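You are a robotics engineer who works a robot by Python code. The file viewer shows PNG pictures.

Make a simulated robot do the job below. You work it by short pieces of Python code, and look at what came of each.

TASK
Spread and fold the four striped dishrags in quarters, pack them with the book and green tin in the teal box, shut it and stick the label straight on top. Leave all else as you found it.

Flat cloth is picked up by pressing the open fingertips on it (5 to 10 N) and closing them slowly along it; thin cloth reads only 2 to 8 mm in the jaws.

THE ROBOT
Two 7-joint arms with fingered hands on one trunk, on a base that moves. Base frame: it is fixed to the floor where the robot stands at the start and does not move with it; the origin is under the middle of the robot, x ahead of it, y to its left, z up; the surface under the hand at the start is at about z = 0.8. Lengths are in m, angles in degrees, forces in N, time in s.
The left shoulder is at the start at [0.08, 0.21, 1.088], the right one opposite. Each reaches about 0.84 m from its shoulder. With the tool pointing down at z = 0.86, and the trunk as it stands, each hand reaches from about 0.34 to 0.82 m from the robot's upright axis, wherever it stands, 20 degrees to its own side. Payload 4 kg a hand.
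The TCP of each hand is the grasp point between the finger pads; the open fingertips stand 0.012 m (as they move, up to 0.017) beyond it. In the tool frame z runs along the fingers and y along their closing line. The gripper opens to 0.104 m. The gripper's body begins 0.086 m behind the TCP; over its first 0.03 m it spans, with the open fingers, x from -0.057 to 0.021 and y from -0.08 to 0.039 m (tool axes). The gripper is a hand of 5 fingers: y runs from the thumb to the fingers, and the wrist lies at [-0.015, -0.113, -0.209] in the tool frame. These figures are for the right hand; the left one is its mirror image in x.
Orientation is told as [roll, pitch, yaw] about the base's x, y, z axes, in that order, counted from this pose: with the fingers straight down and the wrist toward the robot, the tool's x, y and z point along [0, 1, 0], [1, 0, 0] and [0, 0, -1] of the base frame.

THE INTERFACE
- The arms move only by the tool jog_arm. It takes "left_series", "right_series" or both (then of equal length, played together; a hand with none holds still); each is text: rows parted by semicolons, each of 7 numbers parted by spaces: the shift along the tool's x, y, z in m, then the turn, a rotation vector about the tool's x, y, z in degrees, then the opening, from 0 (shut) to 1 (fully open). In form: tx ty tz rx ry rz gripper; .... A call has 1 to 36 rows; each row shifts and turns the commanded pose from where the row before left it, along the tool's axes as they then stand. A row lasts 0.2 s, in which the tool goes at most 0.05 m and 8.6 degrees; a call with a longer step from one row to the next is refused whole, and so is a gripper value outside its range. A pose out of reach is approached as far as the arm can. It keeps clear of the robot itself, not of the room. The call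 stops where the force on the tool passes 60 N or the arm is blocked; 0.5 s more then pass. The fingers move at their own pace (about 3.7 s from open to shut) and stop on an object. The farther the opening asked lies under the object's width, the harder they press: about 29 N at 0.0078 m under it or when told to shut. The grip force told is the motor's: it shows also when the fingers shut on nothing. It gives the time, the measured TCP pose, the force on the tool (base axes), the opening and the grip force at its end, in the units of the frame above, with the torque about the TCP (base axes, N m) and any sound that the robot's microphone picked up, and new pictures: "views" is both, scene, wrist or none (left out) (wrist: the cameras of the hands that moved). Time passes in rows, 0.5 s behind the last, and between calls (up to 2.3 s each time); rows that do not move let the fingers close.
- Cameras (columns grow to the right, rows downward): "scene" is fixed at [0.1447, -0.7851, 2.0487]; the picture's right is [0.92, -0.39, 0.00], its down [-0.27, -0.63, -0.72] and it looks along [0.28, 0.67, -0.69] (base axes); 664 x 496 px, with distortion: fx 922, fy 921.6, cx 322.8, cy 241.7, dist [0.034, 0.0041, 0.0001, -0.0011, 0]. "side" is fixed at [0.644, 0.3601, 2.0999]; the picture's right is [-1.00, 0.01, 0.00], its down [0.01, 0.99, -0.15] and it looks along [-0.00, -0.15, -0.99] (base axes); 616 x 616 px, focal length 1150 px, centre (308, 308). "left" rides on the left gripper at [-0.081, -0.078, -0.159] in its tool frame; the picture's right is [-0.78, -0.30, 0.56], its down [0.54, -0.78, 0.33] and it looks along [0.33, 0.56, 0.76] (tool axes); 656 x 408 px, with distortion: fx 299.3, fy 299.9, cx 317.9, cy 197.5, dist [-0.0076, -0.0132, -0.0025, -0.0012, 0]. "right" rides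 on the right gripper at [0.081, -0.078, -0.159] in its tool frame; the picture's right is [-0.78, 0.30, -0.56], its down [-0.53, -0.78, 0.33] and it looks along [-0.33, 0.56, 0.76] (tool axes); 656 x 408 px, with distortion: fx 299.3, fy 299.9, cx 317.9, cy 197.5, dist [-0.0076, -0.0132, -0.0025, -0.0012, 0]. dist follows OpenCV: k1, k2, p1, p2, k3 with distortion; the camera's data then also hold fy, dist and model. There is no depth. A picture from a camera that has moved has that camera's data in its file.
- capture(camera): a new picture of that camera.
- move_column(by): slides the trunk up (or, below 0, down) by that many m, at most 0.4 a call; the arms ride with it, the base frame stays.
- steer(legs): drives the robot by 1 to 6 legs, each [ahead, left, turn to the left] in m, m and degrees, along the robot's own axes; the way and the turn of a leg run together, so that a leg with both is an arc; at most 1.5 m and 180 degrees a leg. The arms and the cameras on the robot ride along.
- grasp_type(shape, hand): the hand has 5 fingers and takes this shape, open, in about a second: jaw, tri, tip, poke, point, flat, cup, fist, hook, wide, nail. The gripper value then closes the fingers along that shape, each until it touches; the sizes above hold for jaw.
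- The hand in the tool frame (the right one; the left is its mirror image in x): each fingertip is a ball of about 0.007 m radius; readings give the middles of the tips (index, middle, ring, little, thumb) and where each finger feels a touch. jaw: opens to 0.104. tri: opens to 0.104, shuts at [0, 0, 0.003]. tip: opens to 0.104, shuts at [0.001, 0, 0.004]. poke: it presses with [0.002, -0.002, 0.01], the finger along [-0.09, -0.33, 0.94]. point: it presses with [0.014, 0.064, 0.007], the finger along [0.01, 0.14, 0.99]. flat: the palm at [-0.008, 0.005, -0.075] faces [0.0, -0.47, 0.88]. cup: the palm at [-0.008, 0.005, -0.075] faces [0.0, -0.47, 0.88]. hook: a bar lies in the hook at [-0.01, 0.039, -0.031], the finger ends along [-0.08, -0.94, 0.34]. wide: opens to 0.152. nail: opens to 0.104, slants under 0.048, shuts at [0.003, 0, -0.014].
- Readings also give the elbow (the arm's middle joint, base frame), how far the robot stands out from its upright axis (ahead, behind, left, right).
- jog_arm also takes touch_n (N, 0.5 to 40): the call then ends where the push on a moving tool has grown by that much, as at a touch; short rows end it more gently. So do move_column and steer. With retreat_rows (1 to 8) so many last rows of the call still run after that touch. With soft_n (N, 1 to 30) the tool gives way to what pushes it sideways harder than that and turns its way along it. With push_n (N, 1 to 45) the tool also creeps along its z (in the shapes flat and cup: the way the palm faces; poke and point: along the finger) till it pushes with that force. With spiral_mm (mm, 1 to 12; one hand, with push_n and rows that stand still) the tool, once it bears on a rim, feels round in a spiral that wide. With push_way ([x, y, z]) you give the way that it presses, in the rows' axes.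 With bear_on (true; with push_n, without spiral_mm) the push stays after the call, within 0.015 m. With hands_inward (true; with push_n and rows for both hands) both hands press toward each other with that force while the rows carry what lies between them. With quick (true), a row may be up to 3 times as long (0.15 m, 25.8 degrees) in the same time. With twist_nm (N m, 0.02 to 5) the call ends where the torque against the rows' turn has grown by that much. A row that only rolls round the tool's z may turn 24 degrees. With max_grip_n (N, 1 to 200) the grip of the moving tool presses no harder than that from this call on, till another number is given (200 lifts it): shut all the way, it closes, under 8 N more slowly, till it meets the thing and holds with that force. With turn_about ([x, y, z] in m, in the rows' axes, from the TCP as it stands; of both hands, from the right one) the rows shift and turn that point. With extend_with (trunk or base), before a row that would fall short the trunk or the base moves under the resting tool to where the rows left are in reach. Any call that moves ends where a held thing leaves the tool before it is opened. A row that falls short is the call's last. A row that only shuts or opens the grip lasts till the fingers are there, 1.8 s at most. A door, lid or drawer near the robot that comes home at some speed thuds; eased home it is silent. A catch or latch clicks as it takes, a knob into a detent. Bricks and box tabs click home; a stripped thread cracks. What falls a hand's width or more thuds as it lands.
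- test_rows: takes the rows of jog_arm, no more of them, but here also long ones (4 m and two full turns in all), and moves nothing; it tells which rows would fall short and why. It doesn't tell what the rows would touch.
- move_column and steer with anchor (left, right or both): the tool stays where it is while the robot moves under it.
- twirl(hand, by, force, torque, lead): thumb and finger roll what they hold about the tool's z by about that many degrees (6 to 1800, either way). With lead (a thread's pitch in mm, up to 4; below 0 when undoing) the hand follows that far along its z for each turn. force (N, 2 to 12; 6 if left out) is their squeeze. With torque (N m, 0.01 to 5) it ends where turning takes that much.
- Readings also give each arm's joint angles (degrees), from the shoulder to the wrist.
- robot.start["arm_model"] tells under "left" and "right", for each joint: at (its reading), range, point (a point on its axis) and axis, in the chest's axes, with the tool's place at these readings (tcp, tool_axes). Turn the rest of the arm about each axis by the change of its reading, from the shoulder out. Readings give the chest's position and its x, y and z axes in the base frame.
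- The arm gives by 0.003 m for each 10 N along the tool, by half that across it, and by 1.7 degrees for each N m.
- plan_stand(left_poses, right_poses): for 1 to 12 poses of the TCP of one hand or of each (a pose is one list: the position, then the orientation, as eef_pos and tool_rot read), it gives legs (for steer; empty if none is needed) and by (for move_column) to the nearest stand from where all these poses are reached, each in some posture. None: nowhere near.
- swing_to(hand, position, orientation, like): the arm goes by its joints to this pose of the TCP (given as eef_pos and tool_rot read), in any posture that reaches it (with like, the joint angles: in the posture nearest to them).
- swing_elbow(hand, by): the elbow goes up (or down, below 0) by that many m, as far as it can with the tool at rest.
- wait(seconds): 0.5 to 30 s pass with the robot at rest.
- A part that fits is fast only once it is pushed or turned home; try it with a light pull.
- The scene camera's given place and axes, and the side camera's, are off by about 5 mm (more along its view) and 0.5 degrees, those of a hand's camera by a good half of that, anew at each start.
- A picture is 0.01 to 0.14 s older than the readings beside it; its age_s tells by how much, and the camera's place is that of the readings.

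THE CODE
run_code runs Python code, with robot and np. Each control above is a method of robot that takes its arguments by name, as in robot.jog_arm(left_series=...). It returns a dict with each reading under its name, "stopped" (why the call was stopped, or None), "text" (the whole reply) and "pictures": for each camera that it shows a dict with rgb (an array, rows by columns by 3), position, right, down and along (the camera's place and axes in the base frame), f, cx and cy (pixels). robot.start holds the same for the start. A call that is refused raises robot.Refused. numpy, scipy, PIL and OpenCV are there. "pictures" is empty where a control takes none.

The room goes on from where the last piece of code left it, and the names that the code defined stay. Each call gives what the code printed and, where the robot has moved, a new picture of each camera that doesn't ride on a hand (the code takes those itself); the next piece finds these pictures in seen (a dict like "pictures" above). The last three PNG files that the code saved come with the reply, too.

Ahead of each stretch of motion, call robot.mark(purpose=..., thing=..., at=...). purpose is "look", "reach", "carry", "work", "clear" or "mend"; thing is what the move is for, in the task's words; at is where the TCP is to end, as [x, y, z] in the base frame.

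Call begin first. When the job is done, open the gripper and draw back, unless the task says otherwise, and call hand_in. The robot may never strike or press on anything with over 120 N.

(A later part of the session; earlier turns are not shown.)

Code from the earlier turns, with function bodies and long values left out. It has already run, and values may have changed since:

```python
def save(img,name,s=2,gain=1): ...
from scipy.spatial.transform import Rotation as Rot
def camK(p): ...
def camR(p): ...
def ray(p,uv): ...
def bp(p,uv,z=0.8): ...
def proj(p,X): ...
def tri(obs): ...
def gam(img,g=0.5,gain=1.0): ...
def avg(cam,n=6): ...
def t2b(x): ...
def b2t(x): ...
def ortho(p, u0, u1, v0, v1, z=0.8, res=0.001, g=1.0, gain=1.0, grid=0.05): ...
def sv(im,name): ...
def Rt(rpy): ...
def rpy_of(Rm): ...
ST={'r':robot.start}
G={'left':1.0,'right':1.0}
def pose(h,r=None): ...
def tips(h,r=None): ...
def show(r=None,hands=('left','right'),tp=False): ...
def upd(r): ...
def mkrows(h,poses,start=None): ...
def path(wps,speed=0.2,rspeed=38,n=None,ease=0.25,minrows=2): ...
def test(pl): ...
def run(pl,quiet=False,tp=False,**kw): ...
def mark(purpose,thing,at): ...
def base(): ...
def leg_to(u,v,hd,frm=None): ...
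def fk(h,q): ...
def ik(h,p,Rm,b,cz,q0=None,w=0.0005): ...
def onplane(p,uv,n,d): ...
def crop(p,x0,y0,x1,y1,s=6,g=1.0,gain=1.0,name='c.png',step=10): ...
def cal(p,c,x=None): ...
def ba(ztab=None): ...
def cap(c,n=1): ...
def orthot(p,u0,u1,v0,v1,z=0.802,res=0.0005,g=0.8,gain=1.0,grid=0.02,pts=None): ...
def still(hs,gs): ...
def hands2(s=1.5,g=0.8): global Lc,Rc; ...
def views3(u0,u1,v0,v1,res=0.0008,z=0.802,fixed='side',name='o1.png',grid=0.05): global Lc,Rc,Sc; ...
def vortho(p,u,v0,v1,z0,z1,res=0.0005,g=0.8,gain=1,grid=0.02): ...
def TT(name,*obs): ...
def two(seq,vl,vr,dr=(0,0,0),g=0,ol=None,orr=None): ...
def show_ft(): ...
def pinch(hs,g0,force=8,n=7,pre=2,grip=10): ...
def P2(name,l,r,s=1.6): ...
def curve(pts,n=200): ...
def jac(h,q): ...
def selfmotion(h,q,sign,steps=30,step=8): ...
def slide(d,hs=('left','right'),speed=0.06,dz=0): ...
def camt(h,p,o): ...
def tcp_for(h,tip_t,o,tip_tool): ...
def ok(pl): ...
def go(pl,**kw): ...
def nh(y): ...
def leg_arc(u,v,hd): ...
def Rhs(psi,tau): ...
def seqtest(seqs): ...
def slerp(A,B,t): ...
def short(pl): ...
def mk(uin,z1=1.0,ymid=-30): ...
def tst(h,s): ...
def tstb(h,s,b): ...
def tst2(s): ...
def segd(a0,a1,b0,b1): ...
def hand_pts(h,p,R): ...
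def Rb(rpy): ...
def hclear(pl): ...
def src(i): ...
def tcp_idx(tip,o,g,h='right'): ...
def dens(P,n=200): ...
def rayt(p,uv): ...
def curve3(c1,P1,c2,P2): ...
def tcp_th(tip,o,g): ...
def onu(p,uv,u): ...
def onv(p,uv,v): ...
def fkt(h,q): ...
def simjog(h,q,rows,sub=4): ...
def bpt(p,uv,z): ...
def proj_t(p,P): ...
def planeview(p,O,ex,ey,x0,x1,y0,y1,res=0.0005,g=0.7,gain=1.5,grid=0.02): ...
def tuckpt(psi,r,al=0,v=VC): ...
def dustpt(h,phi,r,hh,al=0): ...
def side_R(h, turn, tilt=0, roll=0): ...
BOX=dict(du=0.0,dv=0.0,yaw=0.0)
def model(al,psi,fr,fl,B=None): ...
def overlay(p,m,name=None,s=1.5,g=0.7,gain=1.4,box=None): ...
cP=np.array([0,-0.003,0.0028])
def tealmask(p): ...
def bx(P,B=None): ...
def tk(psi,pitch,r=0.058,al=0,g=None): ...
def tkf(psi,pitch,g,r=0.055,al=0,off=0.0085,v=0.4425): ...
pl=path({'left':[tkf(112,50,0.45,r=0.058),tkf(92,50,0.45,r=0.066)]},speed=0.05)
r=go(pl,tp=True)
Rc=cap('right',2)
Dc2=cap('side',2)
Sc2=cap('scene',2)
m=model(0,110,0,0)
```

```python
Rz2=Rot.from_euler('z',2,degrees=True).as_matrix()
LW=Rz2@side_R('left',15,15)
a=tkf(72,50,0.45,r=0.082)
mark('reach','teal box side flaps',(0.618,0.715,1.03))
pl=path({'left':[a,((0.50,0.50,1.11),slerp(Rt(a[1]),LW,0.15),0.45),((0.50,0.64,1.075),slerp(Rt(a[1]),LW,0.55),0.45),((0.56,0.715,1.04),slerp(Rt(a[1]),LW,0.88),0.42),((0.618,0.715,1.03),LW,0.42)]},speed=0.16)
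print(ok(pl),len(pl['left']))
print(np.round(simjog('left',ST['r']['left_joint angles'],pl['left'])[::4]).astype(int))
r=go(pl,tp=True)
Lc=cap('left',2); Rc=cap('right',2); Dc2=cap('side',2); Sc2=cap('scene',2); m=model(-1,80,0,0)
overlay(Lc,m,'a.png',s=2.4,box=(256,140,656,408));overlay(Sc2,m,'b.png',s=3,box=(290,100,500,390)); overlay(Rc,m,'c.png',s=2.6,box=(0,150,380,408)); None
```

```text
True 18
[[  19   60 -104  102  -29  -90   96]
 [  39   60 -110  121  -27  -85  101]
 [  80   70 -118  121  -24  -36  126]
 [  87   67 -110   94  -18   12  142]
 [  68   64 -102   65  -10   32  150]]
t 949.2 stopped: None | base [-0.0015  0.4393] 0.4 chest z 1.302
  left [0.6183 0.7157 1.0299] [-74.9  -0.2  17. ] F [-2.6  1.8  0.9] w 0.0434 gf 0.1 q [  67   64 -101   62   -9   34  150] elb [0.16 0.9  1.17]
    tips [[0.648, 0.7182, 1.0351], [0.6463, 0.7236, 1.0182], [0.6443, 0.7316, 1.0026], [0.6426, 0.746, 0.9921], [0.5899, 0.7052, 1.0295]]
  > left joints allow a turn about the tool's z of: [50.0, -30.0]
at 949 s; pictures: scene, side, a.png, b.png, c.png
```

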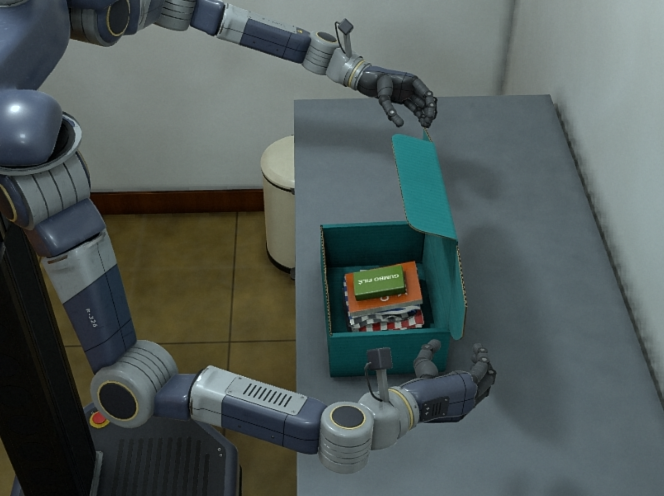

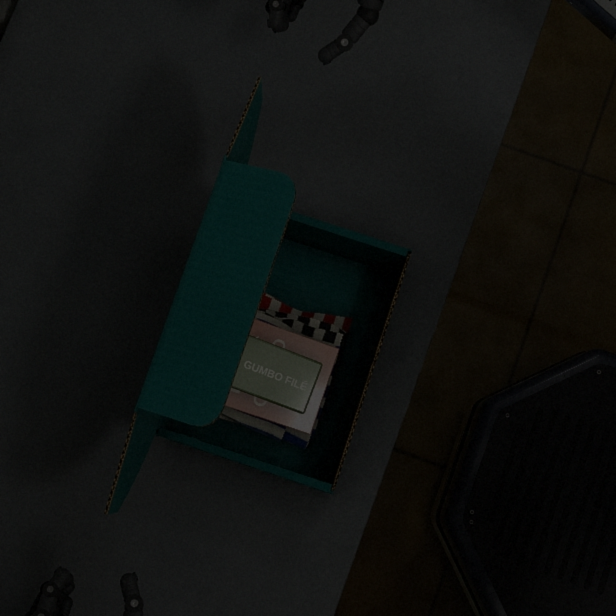

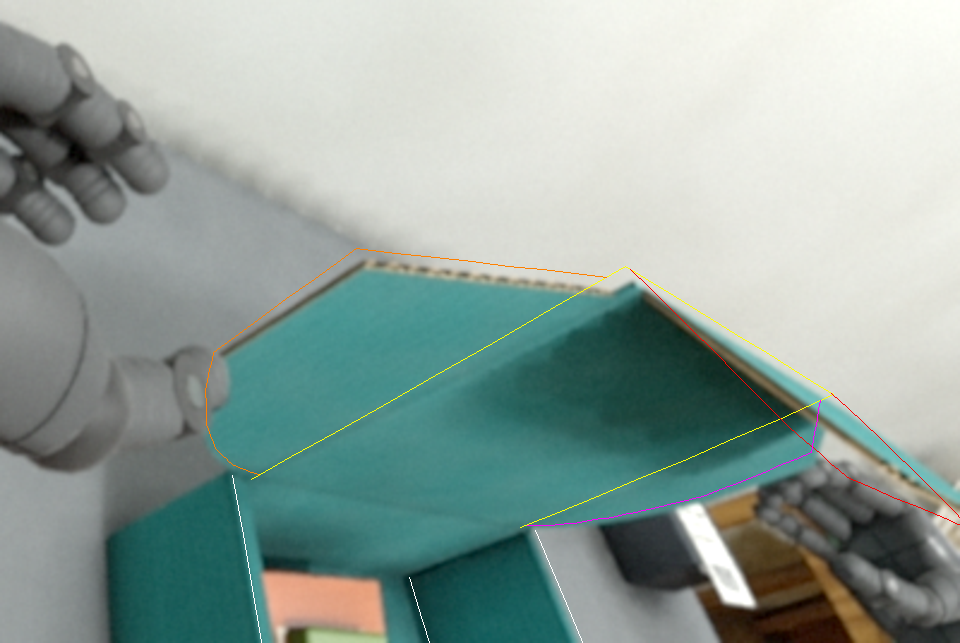

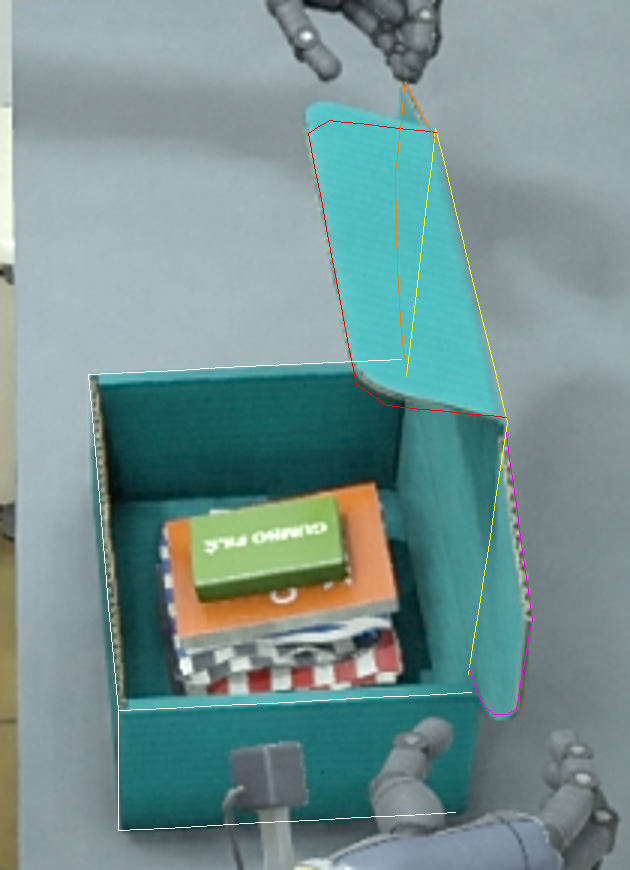

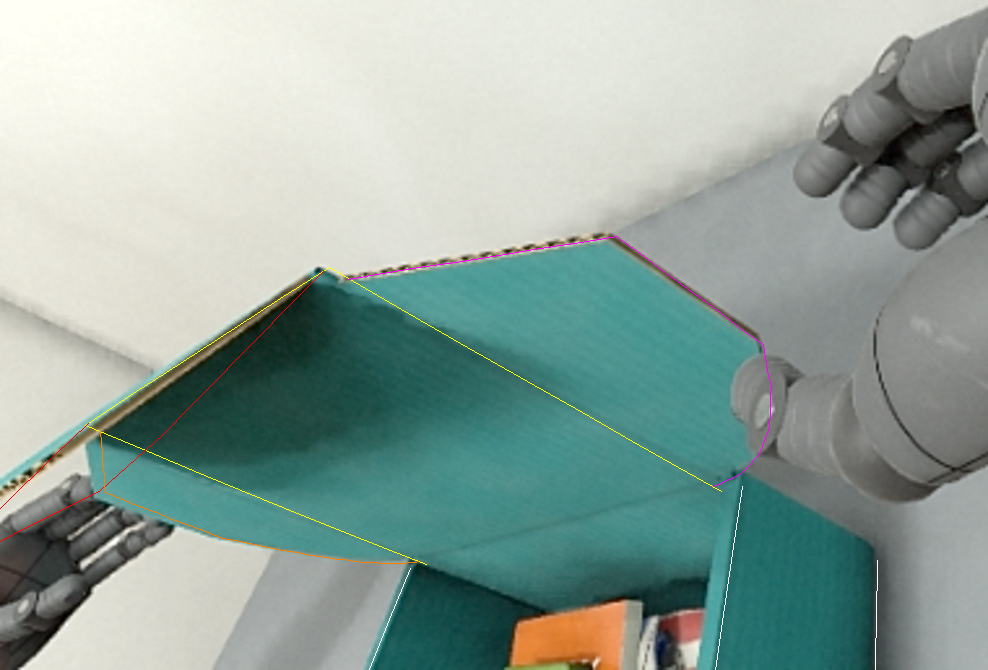

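```python
def dn(h,phi,al=0):
    s=-1 if h=='right' else 1; f=np.radians(phi); a=np.radians(al)
    nd=-np.cos(f); nv=s*np.sin(f)      # outer normal: d-component, v-component
    return np.array([-nd*np.cos(a),nv,-nd*np.sin(a)])
def Rbox(): return Rot.from_euler('z',BOX['yaw'],degrees=True).as_matrix()
def dpin(h,phi,turn,tilt=15,r=0.079,hh=0.138,al=0,g=None):
    Rm=Rbox()@side_R(h,turn,tilt); return (bx(dustpt(h,phi,r,hh,al))[0]-Rm@np.array([0,-0.001,0.003]),Rm,g)
def dpush(h,phi,turn,g,tilt=15,r=0.074,hh=0.144,al=0,off=0.0078):
    Rm=Rbox()@side_R(h,turn,tilt); tip=bx(dustpt(h,phi,r,hh,al)+off*dn(h,phi,al))[0]
    return (tip-Rm@np.array([0.006*(1 if h=='right' else -1),0.007+0.052*g,0.004]),Rm,g)
def dseq(h):
    return [dpin(h,0,15,g=0.01),dpin(h,12,36,g=0.01),dpin(h,30,48,g=0.01),dpin(h,60,52,g=0.01),dpush(h,78,42,0.22),dpush(h,96,32,0.35),dpush(h,96,30,0.35,al=25),dpush(h,94,28,0.35,al=48)]
for h in ('right','left'):
    pl=path({h:dseq(h)},speed=0.08,n=30)
    print(h,short(pl)); Q=simjog(h,ST['r'][h+'_joint angles'],pl[h])
    for q,row in list(zip(Q,pl[h]))[::3]+[(Q[-1],pl[h][-1])]: print('  ',np.round(q).astype(int),np.round(row[0],3),np.round(fkt(h,q)[2][3],2),np.round(fkt(h,q)[2][5],2))
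pl=path({h:dseq(h) for h in ('left','right')},speed=0.08,n=30); print(short(pl),min(hclear(pl)))
print(robot.test_rows(**{h+'_series':mkrows(h,pl[h]) for h in pl})['text'])
```

```text
right every row is in reach
   [ 48  36 -30  58  93 -60  -2] [0.627 0.166 1.032] [0.18 0.1  1.05] [ 0.46 -0.    1.07]
   [ 45  36 -31  60  93 -58   0] [0.635 0.193 1.035] [0.19 0.11 1.05] [0.48 0.02 1.07]
   [ 42  35 -32  62  91 -54   3] [0.641 0.228 1.04 ] [0.19 0.12 1.05] [0.48 0.05 1.08]
   [ 43  30 -34  69  85 -48   9] [0.639 0.239 1.041] [0.18 0.13 1.04] [0.47 0.08 1.08]
   [ 44  11 -36  92  44 -29  43] [0.613 0.243 1.041] [0.1  0.19 1.  ] [0.39 0.16 1.08]
   [ 38  -1 -35 102  12 -24  69] [0.579 0.267 1.041] [0.06 0.23 1.  ] [0.35 0.22 1.08]
   [ 34  -4 -30 105  32 -28  47] [0.553 0.3   1.042] [0.04 0.24 1.  ] [0.33 0.22 1.08]
   [ 33  -4 -25 104  53 -38  26] [0.532 0.326 1.039] [0.04 0.24 1.  ] [0.33 0.2  1.08]
   [ 35 -12 -21 105  63 -40  11] [0.498 0.324 1.011] [0.01 0.27 1.01] [0.3  0.2  1.05]
   [ 35 -17 -17 102  72 -43  -2] [0.474 0.322 0.978] [-0.01  0.28  1.02] [0.28 0.19 1.02]
   [ 36 -18 -15  98  78 -45 -11] [0.462 0.32  0.952] [-0.01  0.29  1.02] [0.27 0.19 0.99]
   [ 36 -18 -15  95  80 -46 -15] [0.458 0.319 0.939] [-0.01  0.29  1.02] [0.27 0.18 0.98]
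   [ 36 -18 -15  95  80 -46 -15] [0.458 0.319 0.939] [-0.01  0.29  1.02] [0.27 0.18 0.98]
left left hand would fall short: row 29, 30, 32 (row 29: joint 1, 7 at its end (1 is at the shoulder); short by 0.012 m and 1.0 degrees; another posture of the arm reaches the
   [  66   63 -101   62   -9   33  150] [0.619 0.711 1.031] [0.17 0.9  1.17] [0.45 0.88 1.07]
   [  64   63 -101   65   -9   28  151] [0.624 0.685 1.035] [0.18 0.9  1.17] [0.46 0.85 1.07]
   [  63   62 -101   69   -9   23  151] [0.628 0.651 1.04 ] [0.18 0.9  1.17] [0.46 0.81 1.08]
   [  66   59 -101   77  -10   11  150] [0.624 0.641 1.041] [0.17 0.89 1.15] [0.44 0.79 1.08]
   [  76   37 -100   97  -22  -23  141] [0.596 0.635 1.041] [0.1  0.83 1.07] [0.37 0.69 1.08]
   [  85   24 -108  104  -34  -33  140] [0.565 0.608 1.041] [0.07 0.78 1.03] [0.33 0.64 1.08]
   [  87   30 -114  107  -30  -29  140] [0.543 0.573 1.042] [0.07 0.81 1.05] [0.32 0.64 1.08]
   [  85   38 -116  107  -24  -19  141] [0.524 0.548 1.039] [0.08 0.84 1.07] [0.32 0.66 1.08]
   [ 101   34 -129  107  -33  -12  141] [0.489 0.547 1.01 ] [0.03 0.82 1.06] [0.28 0.66 1.05]
   [ 117   31 -141  104  -40   -3  141] [0.466 0.547 0.978] [-0.01  0.79  1.05] [0.26 0.66 1.02]
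   [ 128   28 -147  100  -43    4  139] [0.454 0.549 0.952] [-0.03  0.77  1.05] [0.25 0.67 0.99]
   [ 133   27 -150   97  -43    8  137] [0.449 0.55  0.939] [-0.03  0.75  1.04] [0.25 0.67 0.98]
   [ 133   27 -150   97  -43    8  137] [0.449 0.55  0.939] [-0.03  0.75  1.04] [0.25 0.67 0.98]
left hand would fall short: row 29, 30, 32 (row 29: joint 1, 7 at its end (1 is at the shoulder); short by 0.012 m and 1.0 degrees; another posture of the arm reaches the 0.22
left hand would fall short: row 29, 30, 32 (row 29: joint 1, 7 at its end (1 is at the shoulder); short by 0.012 m and 1.0 degrees; another posture of the arm reaches the last pose; with extend_with the robot looks for a place from which the rows are in reach)
left fingertips at the last pose, as now bent (base frame): [[0.647, 0.346, 0.944], [0.647, 0.351, 0.927], [0.646, 0.359, 0.912], [0.646, 0.374, 0.901], [0.589, 0.34, 0.938]]
right fingertips at the last pose, as now bent (base frame): [[0.565, 0.112, 0.944], [0.561, 0.109, 0.927], [0.556, 0.103, 0.913], [0.545, 0.091, 0.9], [0.524, 0.153, 0.938]]
at 949 s; pictures: scene, side
```

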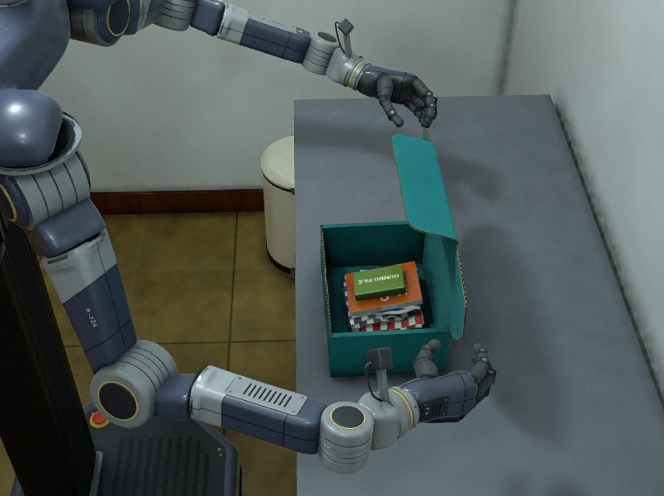

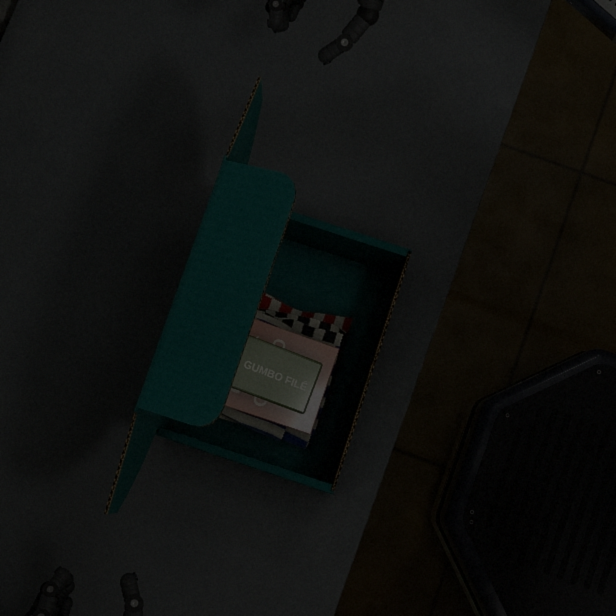

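```python
def dseq(h,t0=15,t1=30,t2=42,tr=(15,36,48,52,42,32,28,24)):
    return [dpin(h,0,tr[0],t0,g=0.01),dpin(h,12,tr[1],t0,g=0.01),dpin(h,30,tr[2],t0,g=0.01),dpin(h,60,tr[3],t0,g=0.01),dpush(h,78,tr[4],0.22,t0+5),dpush(h,96,tr[5],0.35,t1,r=0.07,hh=0.146),dpush(h,96,tr[6],0.35,(t1+t2)/2,al=25,r=0.07,hh=0.146),dpush(h,94,tr[7],0.35,t2,al=52,r=0.07,hh=0.146)]
for kw in (dict(),dict(t1=25,t2=35),dict(t2=50)):
    pl=path({h:dseq(h,**kw) for h in ('left','right')},speed=0.08,n=30)
    t=robot.test_rows(**{h+'_series':mkrows(h,pl[h]) for h in pl})['text']; print(kw,t)
    for h in pl:
        Q=simjog(h,ST['r'][h+'_joint angles'],pl[h]); print(h,np.round(Q[[10,15,20,25,-1]]).astype(int).tolist())
```

```text
{} every row is in reach
left fingertips at the last pose, as now bent (base frame): [[0.646, 0.347, 0.937], [0.645, 0.358, 0.924], [0.645, 0.372, 0.914], [0.646, 0.391, 0.912], [0.587, 0.347, 0.933]]
right fingertips at the last pose, as now bent (base frame): [[0.563, 0.112, 0.937], [0.555, 0.104, 0.924], [0.547, 0.093, 0.915], [0.534, 0.078, 0.911], [0.518, 0.149, 0.933]]
left [[69, 55, -101, 83, -11, 1, 148], [85, 25, -107, 104, -34, -33, 140], [69, 48, -107, 111, -4, -40, 127], [77, 51, -119, 116, -6, -40, 125], [84, 49, -131, 111, -14, -34, 124]]
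right [[45, 24, -36, 78, 75, -41, 18], [37, -1, -35, 102, 12, -24, 69], [34, 4, -32, 109, 25, -48, 48], [37, -7, -29, 113, 29, -53, 31], [37, -15, -23, 109, 35, -51, 12]]
{'t1': 25, 't2': 35} every row is in reach
left fingertips at the last pose, as now bent (base frame): [[0.646, 0.347, 0.937], [0.645, 0.357, 0.923], [0.645, 0.37, 0.912], [0.646, 0.388, 0.907], [0.587, 0.346, 0.933]]
right fingertips at the last pose, as now bent (base frame): [[0.564, 0.113, 0.937], [0.557, 0.105, 0.923], [0.549, 0.096, 0.913], [0.537, 0.081, 0.906], [0.518, 0.149, 0.933]]
left [[68, 56, -101, 82, -11, 3, 148], [84, 25, -107, 104, -33, -33, 140], [73, 45, -108, 110, -8, -34, 130], [84, 47, -122, 114, -13, -31, 128], [92, 45, -134, 108, -21, -23, 128]]
right [[45, 25, -35, 77, 77, -42, 17], [38, 0, -34, 102, 13, -24, 68], [34, 2, -31, 107, 32, -44, 43], [37, -9, -27, 111, 39, -50, 25], [38, -16, -20, 106, 47, -50, 4]]
{'t2': 50} every row is in reach
left fingertips at the last pose, as now bent (base frame): [[0.646, 0.347, 0.937], [0.645, 0.36, 0.926], [0.645, 0.375, 0.918], [0.645, 0.394, 0.918], [0.587, 0.347, 0.934]]
right fingertips at the last pose, as now bent (base frame): [[0.563, 0.112, 0.937], [0.554, 0.103, 0.926], [0.545, 0.091, 0.919], [0.532, 0.076, 0.918], [0.518, 0.148, 0.934]]
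left [[68, 55, -101, 83, -11, 1, 148], [84, 25, -107, 104, -34, -33, 140], [70, 48, -107, 111, -4, -40, 128], [73, 53, -117, 117, -3, -45, 124], [74, 53, -127, 113, -7, -46, 121]]
right [[45, 24, -36, 78, 76, -41, 18], [38, -1, -35, 102, 12, -24, 69], [34, 4, -32, 109, 26, -48, 48], [36, -5, -31, 115, 24, -56, 35], [35, -13, -28, 112, 21, -55, 20]]
at 949 s; pictures: scene, side
```

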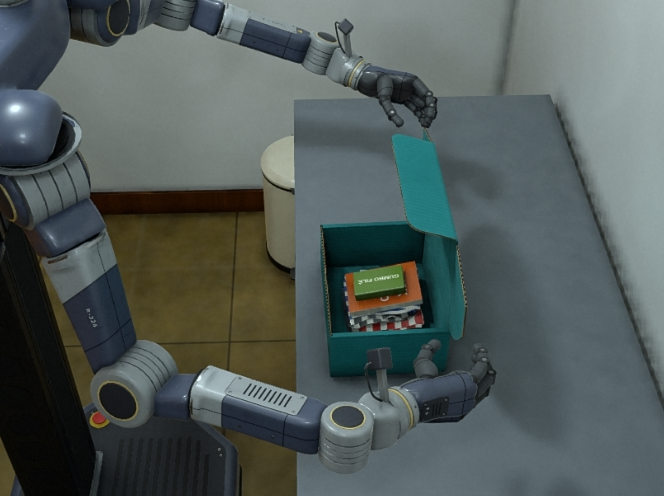

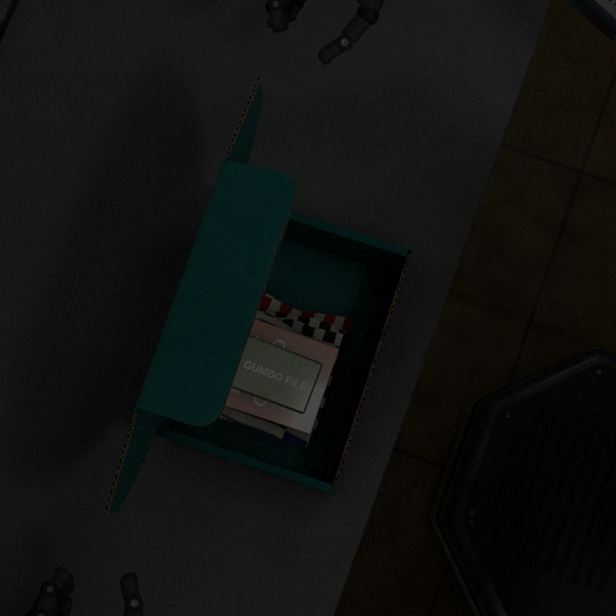

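```python
def pre(h):
    p,Rm,_=dpin(h,0,18,15,r=0.077,hh=0.138,al=-0.3); s=-1 if h=='right' else 1
    return [(p+np.array([0,s*0.04,0]),Rm,0.33),(p,Rm,0.24)]
pl=path({h:pre(h) for h in ('left','right')},speed=0.09)
r=go(pl,tp=True)
Lc=cap('left',2); Rc=cap('right',2); Dc2=cap('side',2); m=model(-0.5,70,0,0)
overlay(Lc,m,'a.png',s=2.4,box=(256,140,656,408)); overlay(Dc2,m,'b.png',s=1.8,g=0.55,gain=2.5,box=(50,20,450,580)); overlay(Rc,m,'c.png',s=2.6,box=(0,150,380,408)); None
```

```text
t 951.7 stopped: None | base [-0.0015  0.4393] 0.4 chest z 1.3008
  left [0.629  0.6406 1.0413] [-75.4   0.1  19.8] F [-2.8  1.1  1.9] w 0.0244 gf 0.1 q [  63   61 -101   73   -9   17  150] elb [0.18 0.89 1.16]
    tips [[0.6487, 0.6412, 1.0463], [0.6472, 0.6461, 1.0301], [0.6449, 0.6535, 1.0141], [0.6424, 0.6693, 1.0037], [0.6122, 0.6312, 1.0408]]
  right [0.6431 0.2395 1.0413] [ 74.9   0.1 -15.9] F [-0.2  0.  -1.6] w 0.0244 gf 0.1 q [ 43  32 -34  68  87 -49   8] elb [0.18 0.12 1.04]
    tips [[0.6624, 0.2401, 1.0461], [0.6624, 0.235, 1.0301], [0.6608, 0.2276, 1.0148], [0.6585, 0.2114, 1.0031], [0.6241, 0.247, 1.0415]]
  > left joints allow a turn about the tool's z of: [70.0, -30.0]
  > right joints allow a turn about the tool's z of: [120.0, -60.0]
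at 952 s; pictures: scene, side, a.png, b.png, c.png
```

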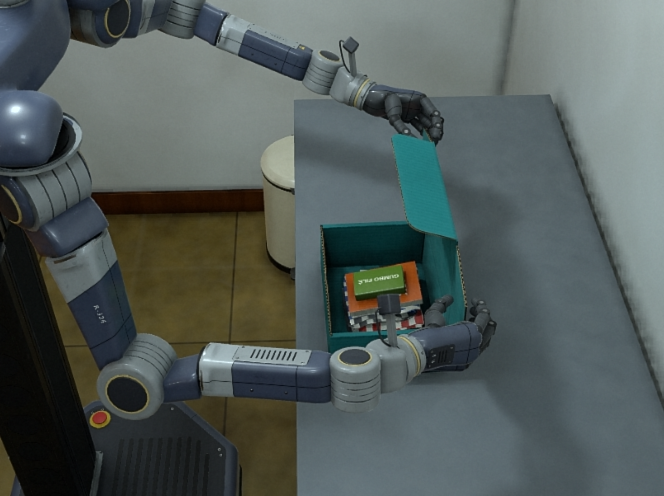

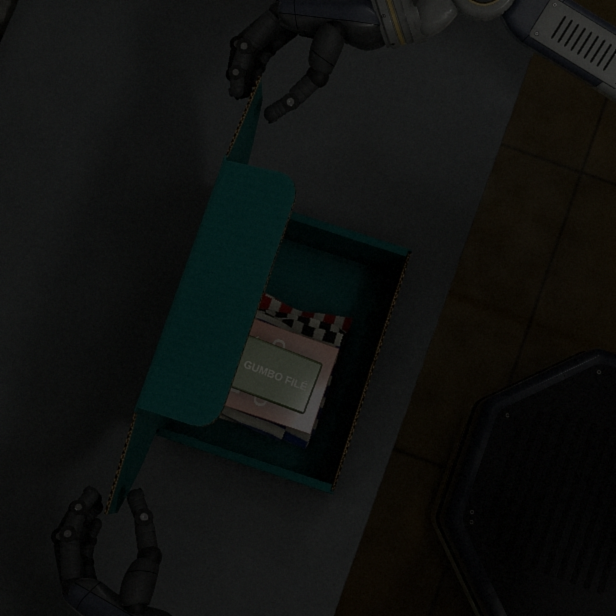

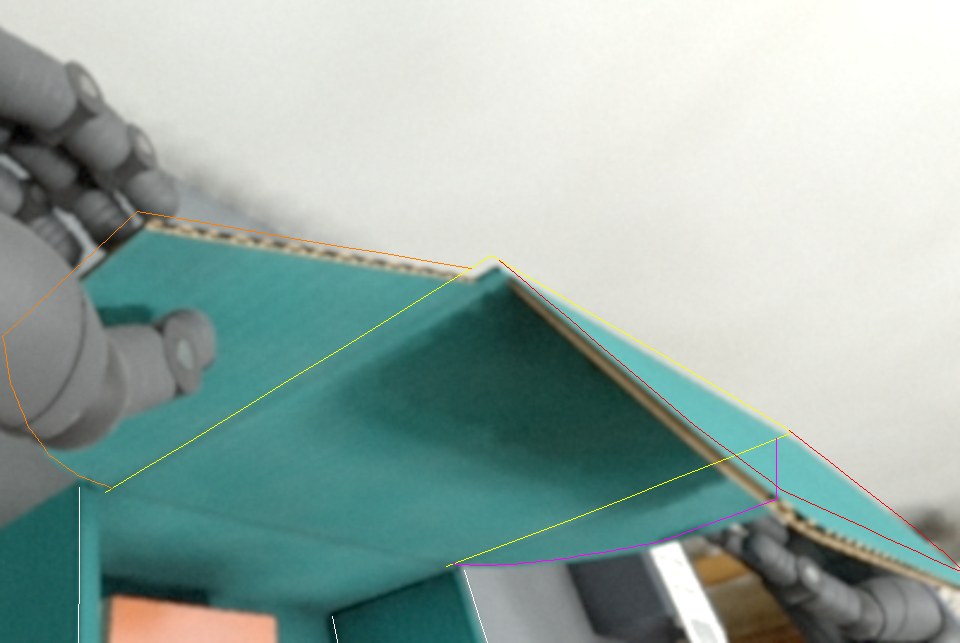

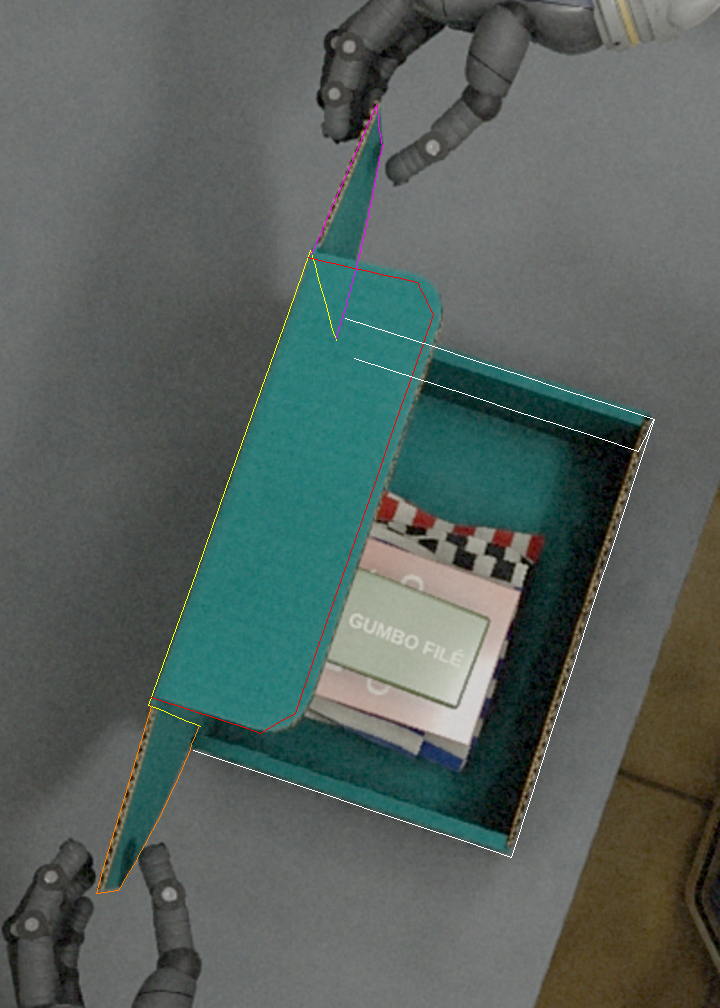

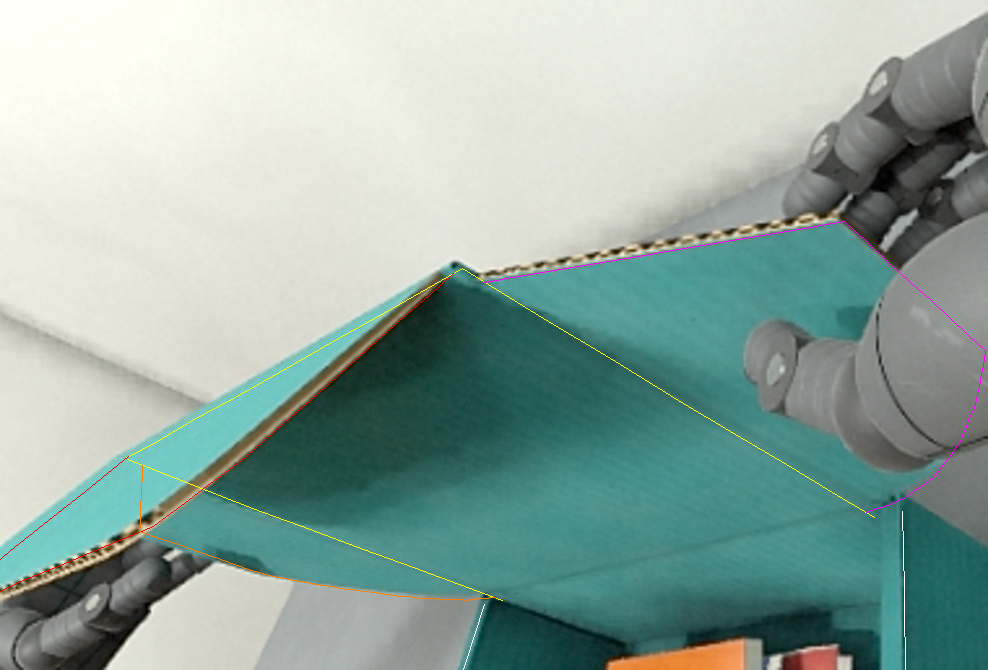

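```python
mark('work','teal box side flaps',dpush('right',96,32,0.35,30)[0])
rows="; ".join(["0 0 0 0 0 0 0.01"]*3)
r=upd(robot.jog_arm(left_series=rows,right_series=rows,max_grip_n=7)); G['left']=G['right']=0.01
show(r,tp=True)
def fold1(h): return [dpin(h,10,35,15,r=0.076),dpin(h,22,44,15,r=0.076),dpin(h,36,49,15,r=0.076)]
pl=path({h:fold1(h) for h in ('left','right')},speed=0.04,rspeed=22)
r=go(pl,tp=True,touch_n=16)
def look(al,psi,fr,fl,which='DRL'):
    global Lc,Rc,Dc2,Sc2
    Lc=cap('left',2); Rc=cap('right',2); Dc2=cap('side',2); Sc2=cap('scene',2); m=model(al,psi,fr,fl)
    if 'D' in which: overlay(Dc2,m,'a.png',s=1.8,g=0.55,gain=2.5,box=(50,20,480,580))
    if 'S' in which: overlay(Sc2,m,'d.png',s=3.5,box=(270,100,510,390))
    if 'R' in which: overlay(Rc,m,'b.png',s=1.5)
    if 'L' in which: overlay(Lc,m,'c.png',s=1.5)
look(0,74,36,36)
```

```text
t 953.6 stopped: None | base [-0.0015  0.4393] 0.4 chest z 1.3008
  left [0.629  0.64   1.0413] [-75.4   0.   19.7] F [-1.9 -0.2  1.8] w 0.0017 gf 6.9 q [  63   61 -101   73   -9   17  150] elb [0.18 0.89 1.16]
    tips [[0.6353, 0.6377, 1.0462], [0.6342, 0.6411, 1.0288], [0.6334, 0.6488, 1.0149], [0.6229, 0.662, 1.004], [0.6215, 0.6353, 1.0407]]
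  right [0.6435 0.2395 1.041 ] [ 74.7   0.  -15.8] F [ 0.3  0.2 -0.5] w 0.0 gf 7.1 q [ 42  32 -34  68  87 -49   8] elb [0.18 0.12 1.04]
    tips [[0.6503, 0.2432, 1.0465], [0.6501, 0.2377, 1.0295], [0.6498, 0.2305, 1.0153], [0.6412, 0.2157, 1.0034], [0.637, 0.2441, 1.0401]]
  > left_mean force: [-1.9, 1.78, 2.06]
  > left_touch: [[-0.0058, -0.0013, 0.0024], [0.0122, 0.0, 0.0019], [0.0276, 0.0019, -0.001], -, [-0.0005, -0.004, 0.0046]]
  > right_mean force: [-0.12, -0.23, -1.13]
  > right_touch: [[0.0052, -0.0005, 0.0027], [-0.0115, 0.0012, 0.0026], [-0.0279, 0.003, -0.0007], [-0.044, 0.0047, -0.0046], [0.0016, -0.0029, 0.0046]]
  > left joints allow a turn about the tool's z of: [70.0, -30.0]
  > right joints allow a turn about the tool's z of: [120.0, -60.0]
t 956.8 stopped: None | base [-0.0015  0.4393] 0.4 chest z 1.3009
  left [0.582  0.6249 1.0411] [-74.9  -0.3  51.5] F [-4.   5.2  1.7] w 0.0 gf 6.9 q [  80   30 -102  101  -28  -30  140] elb [0.08 0.8  1.04]
    tips [[0.5885, 0.6251, 1.045], [0.586, 0.6294, 1.029], [0.5816, 0.6348, 1.0139], [0.5651, 0.6407, 1.004], [0.5784, 0.6162, 1.0401]]
  right [0.5948 0.253  1.0406] [ 74.8   0.3 -47.3] F [ 0.6 -3.4 -4.1] w 0.0 gf 7.6 q [ 37   4 -32  99  23 -26  60] elb [0.08 0.22 1.  ]
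    tips [[0.6029, 0.252, 1.0447], [0.6009, 0.2478, 1.0296], [0.5959, 0.2415, 1.0128], [0.5796, 0.2354, 1.0025], [0.5917, 0.2603, 1.0397]]
  > left_touch: [[-0.0041, 0.0, 0.0027], [0.0127, 0.0011, 0.0029], [0.0281, 0.0035, -0.0008], -, [-0.0007, -0.0035, 0.004]]
  > right_touch: [[0.0055, 0.0012, 0.0032], [-0.0121, 0.0025, 0.0034], [-0.0288, 0.0034, -0.0006], [-0.0407, 0.0041, -0.0053], [0.0008, -0.0023, 0.0046]]
  > left joints allow a turn about the tool's z of: [30.0, -130.0]
  > right joints allow a turn about the tool's z of: [150.0, 0.0]
  off goal left [-0.0004  0.0021 -0.0002]
at 957 s; pictures: scene, side, a.png, b.png, c.png
```

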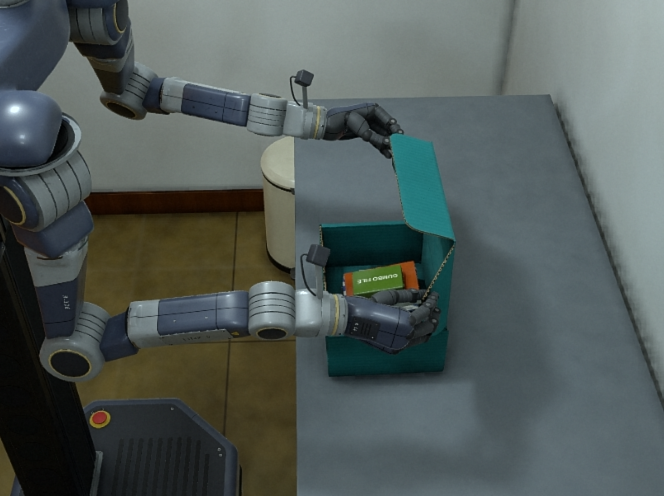

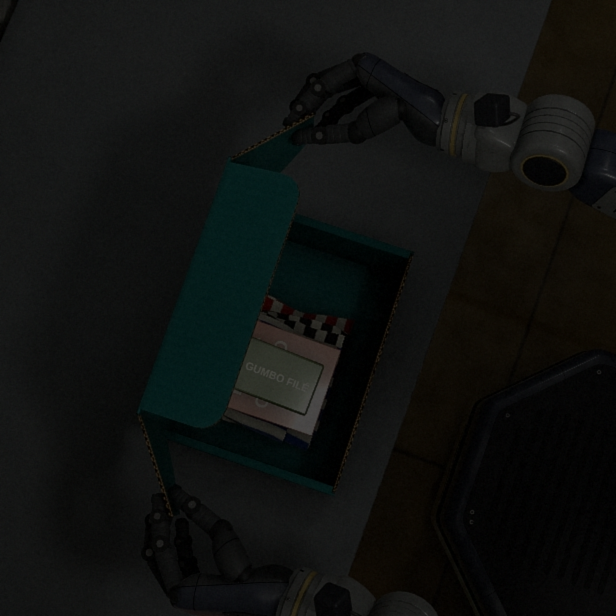

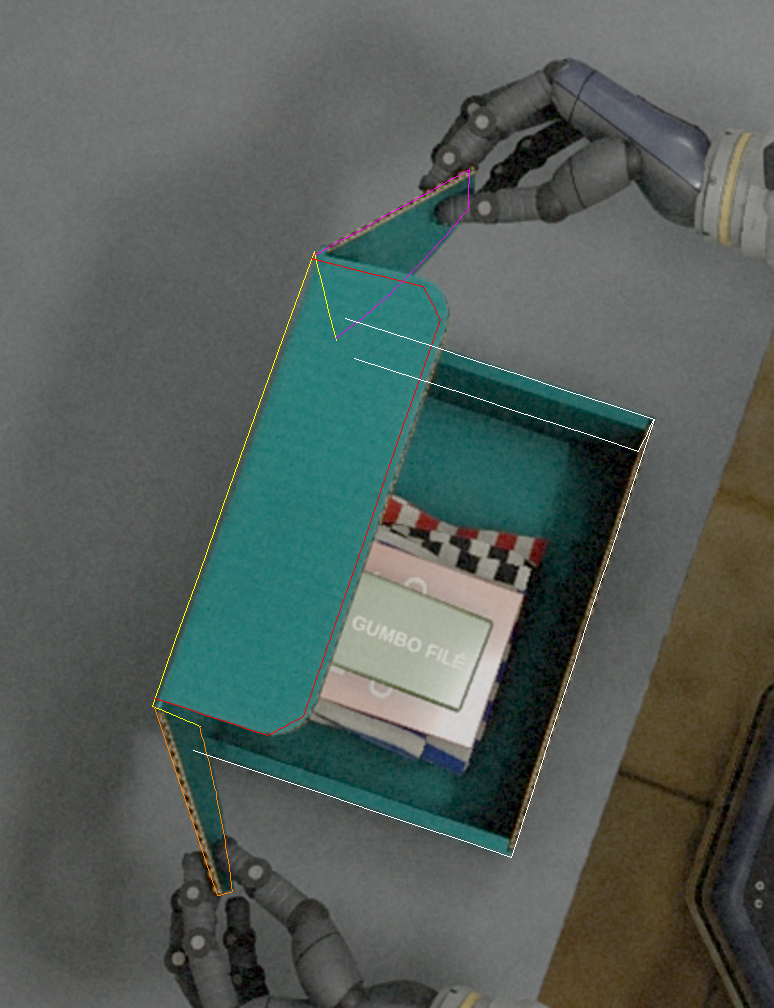

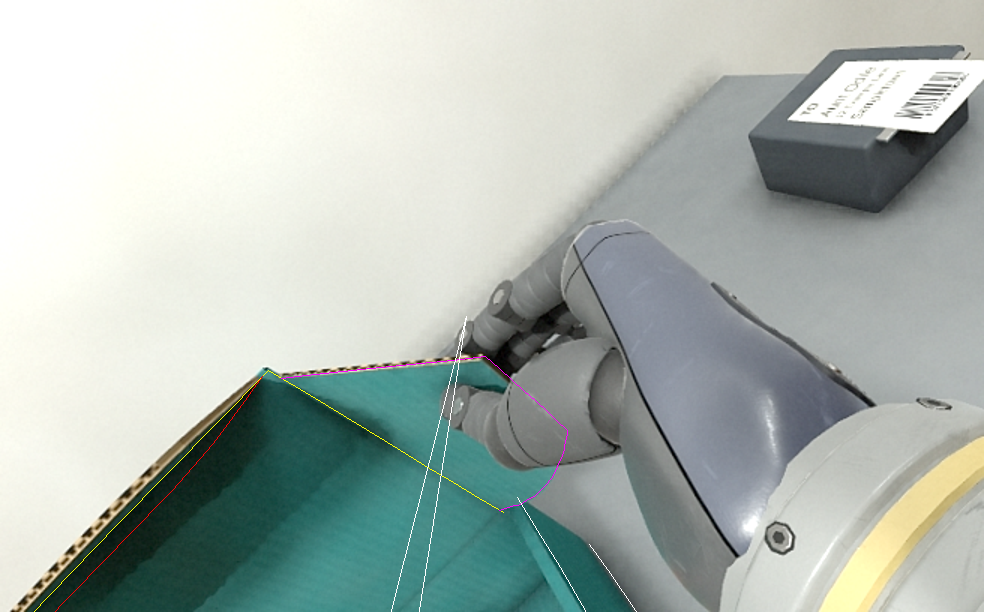

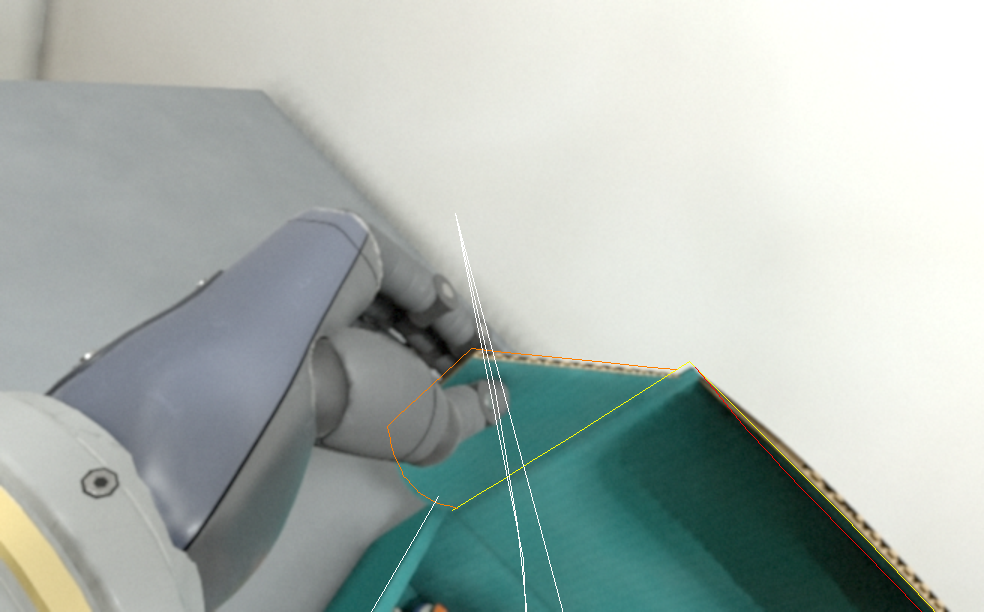

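```python
Rlab2=Rc
BOX.update(du=-0.003,dv=-0.0005,yaw=2.0)
def fold2(h): return [dpin(h,50,51,15,r=0.076),dpin(h,64,52,15,r=0.076),dpush(h,73,47,0.14,17,r=0.074,hh=0.1425,off=0.0072),dpush(h,85,40,0.27,23,r=0.073,hh=0.143,off=0.0075),dpush(h,97,32,0.35,30,r=0.072,hh=0.144,off=0.0078)]
pl=path({h:fold2(h) for h in ('left','right')},speed=0.04,rspeed=16)
print(len(pl['left']))
r=go(pl,tp=True)
look(0,74,97,97)
```

```text
18
t 960.9 stopped: None | base [-0.0015  0.4393] 0.4 chest z 1.3015
  left [0.533  0.5479 1.0439] [-60.2   0.4  33.7] F [-2.8  4.5  1.3] w 0.0356 gf 0.0 q [  69   51 -107  112   -2  -40  128] elb [0.14 0.88 1.12]
    tips [[0.5582, 0.5569, 1.0473], [0.5524, 0.5624, 1.0319], [0.5469, 0.5743, 1.0203], [0.5391, 0.5888, 1.0128], [0.513, 0.5313, 1.0431]]
  right [0.541  0.3274 1.0442] [ 60.3   0.1 -30. ] F [-0.1 -2.4 -3.2] w 0.0378 gf 0.0 q [ 31   4 -30 110  25 -50  48] elb [0.08 0.22 1.  ]
    tips [[0.5668, 0.3198, 1.0471], [0.5623, 0.3128, 1.0331], [0.5572, 0.3023, 1.021], [0.5486, 0.2862, 1.0133], [0.5203, 0.343, 1.0431]]
  > left_touch: [[-0.0097, 0.0272, 0.0121], -, -, -, -]
  > right_touch: [[0.0102, 0.0285, 0.013], -, -, -, -]
  > left joints allow a turn about the tool's z of: [330.0, -120.0]
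  > right joints allow a turn about the tool's z of: [130.0, -200.0]
at 961 s; pictures: scene, side, a.png, b.png, c.png
```

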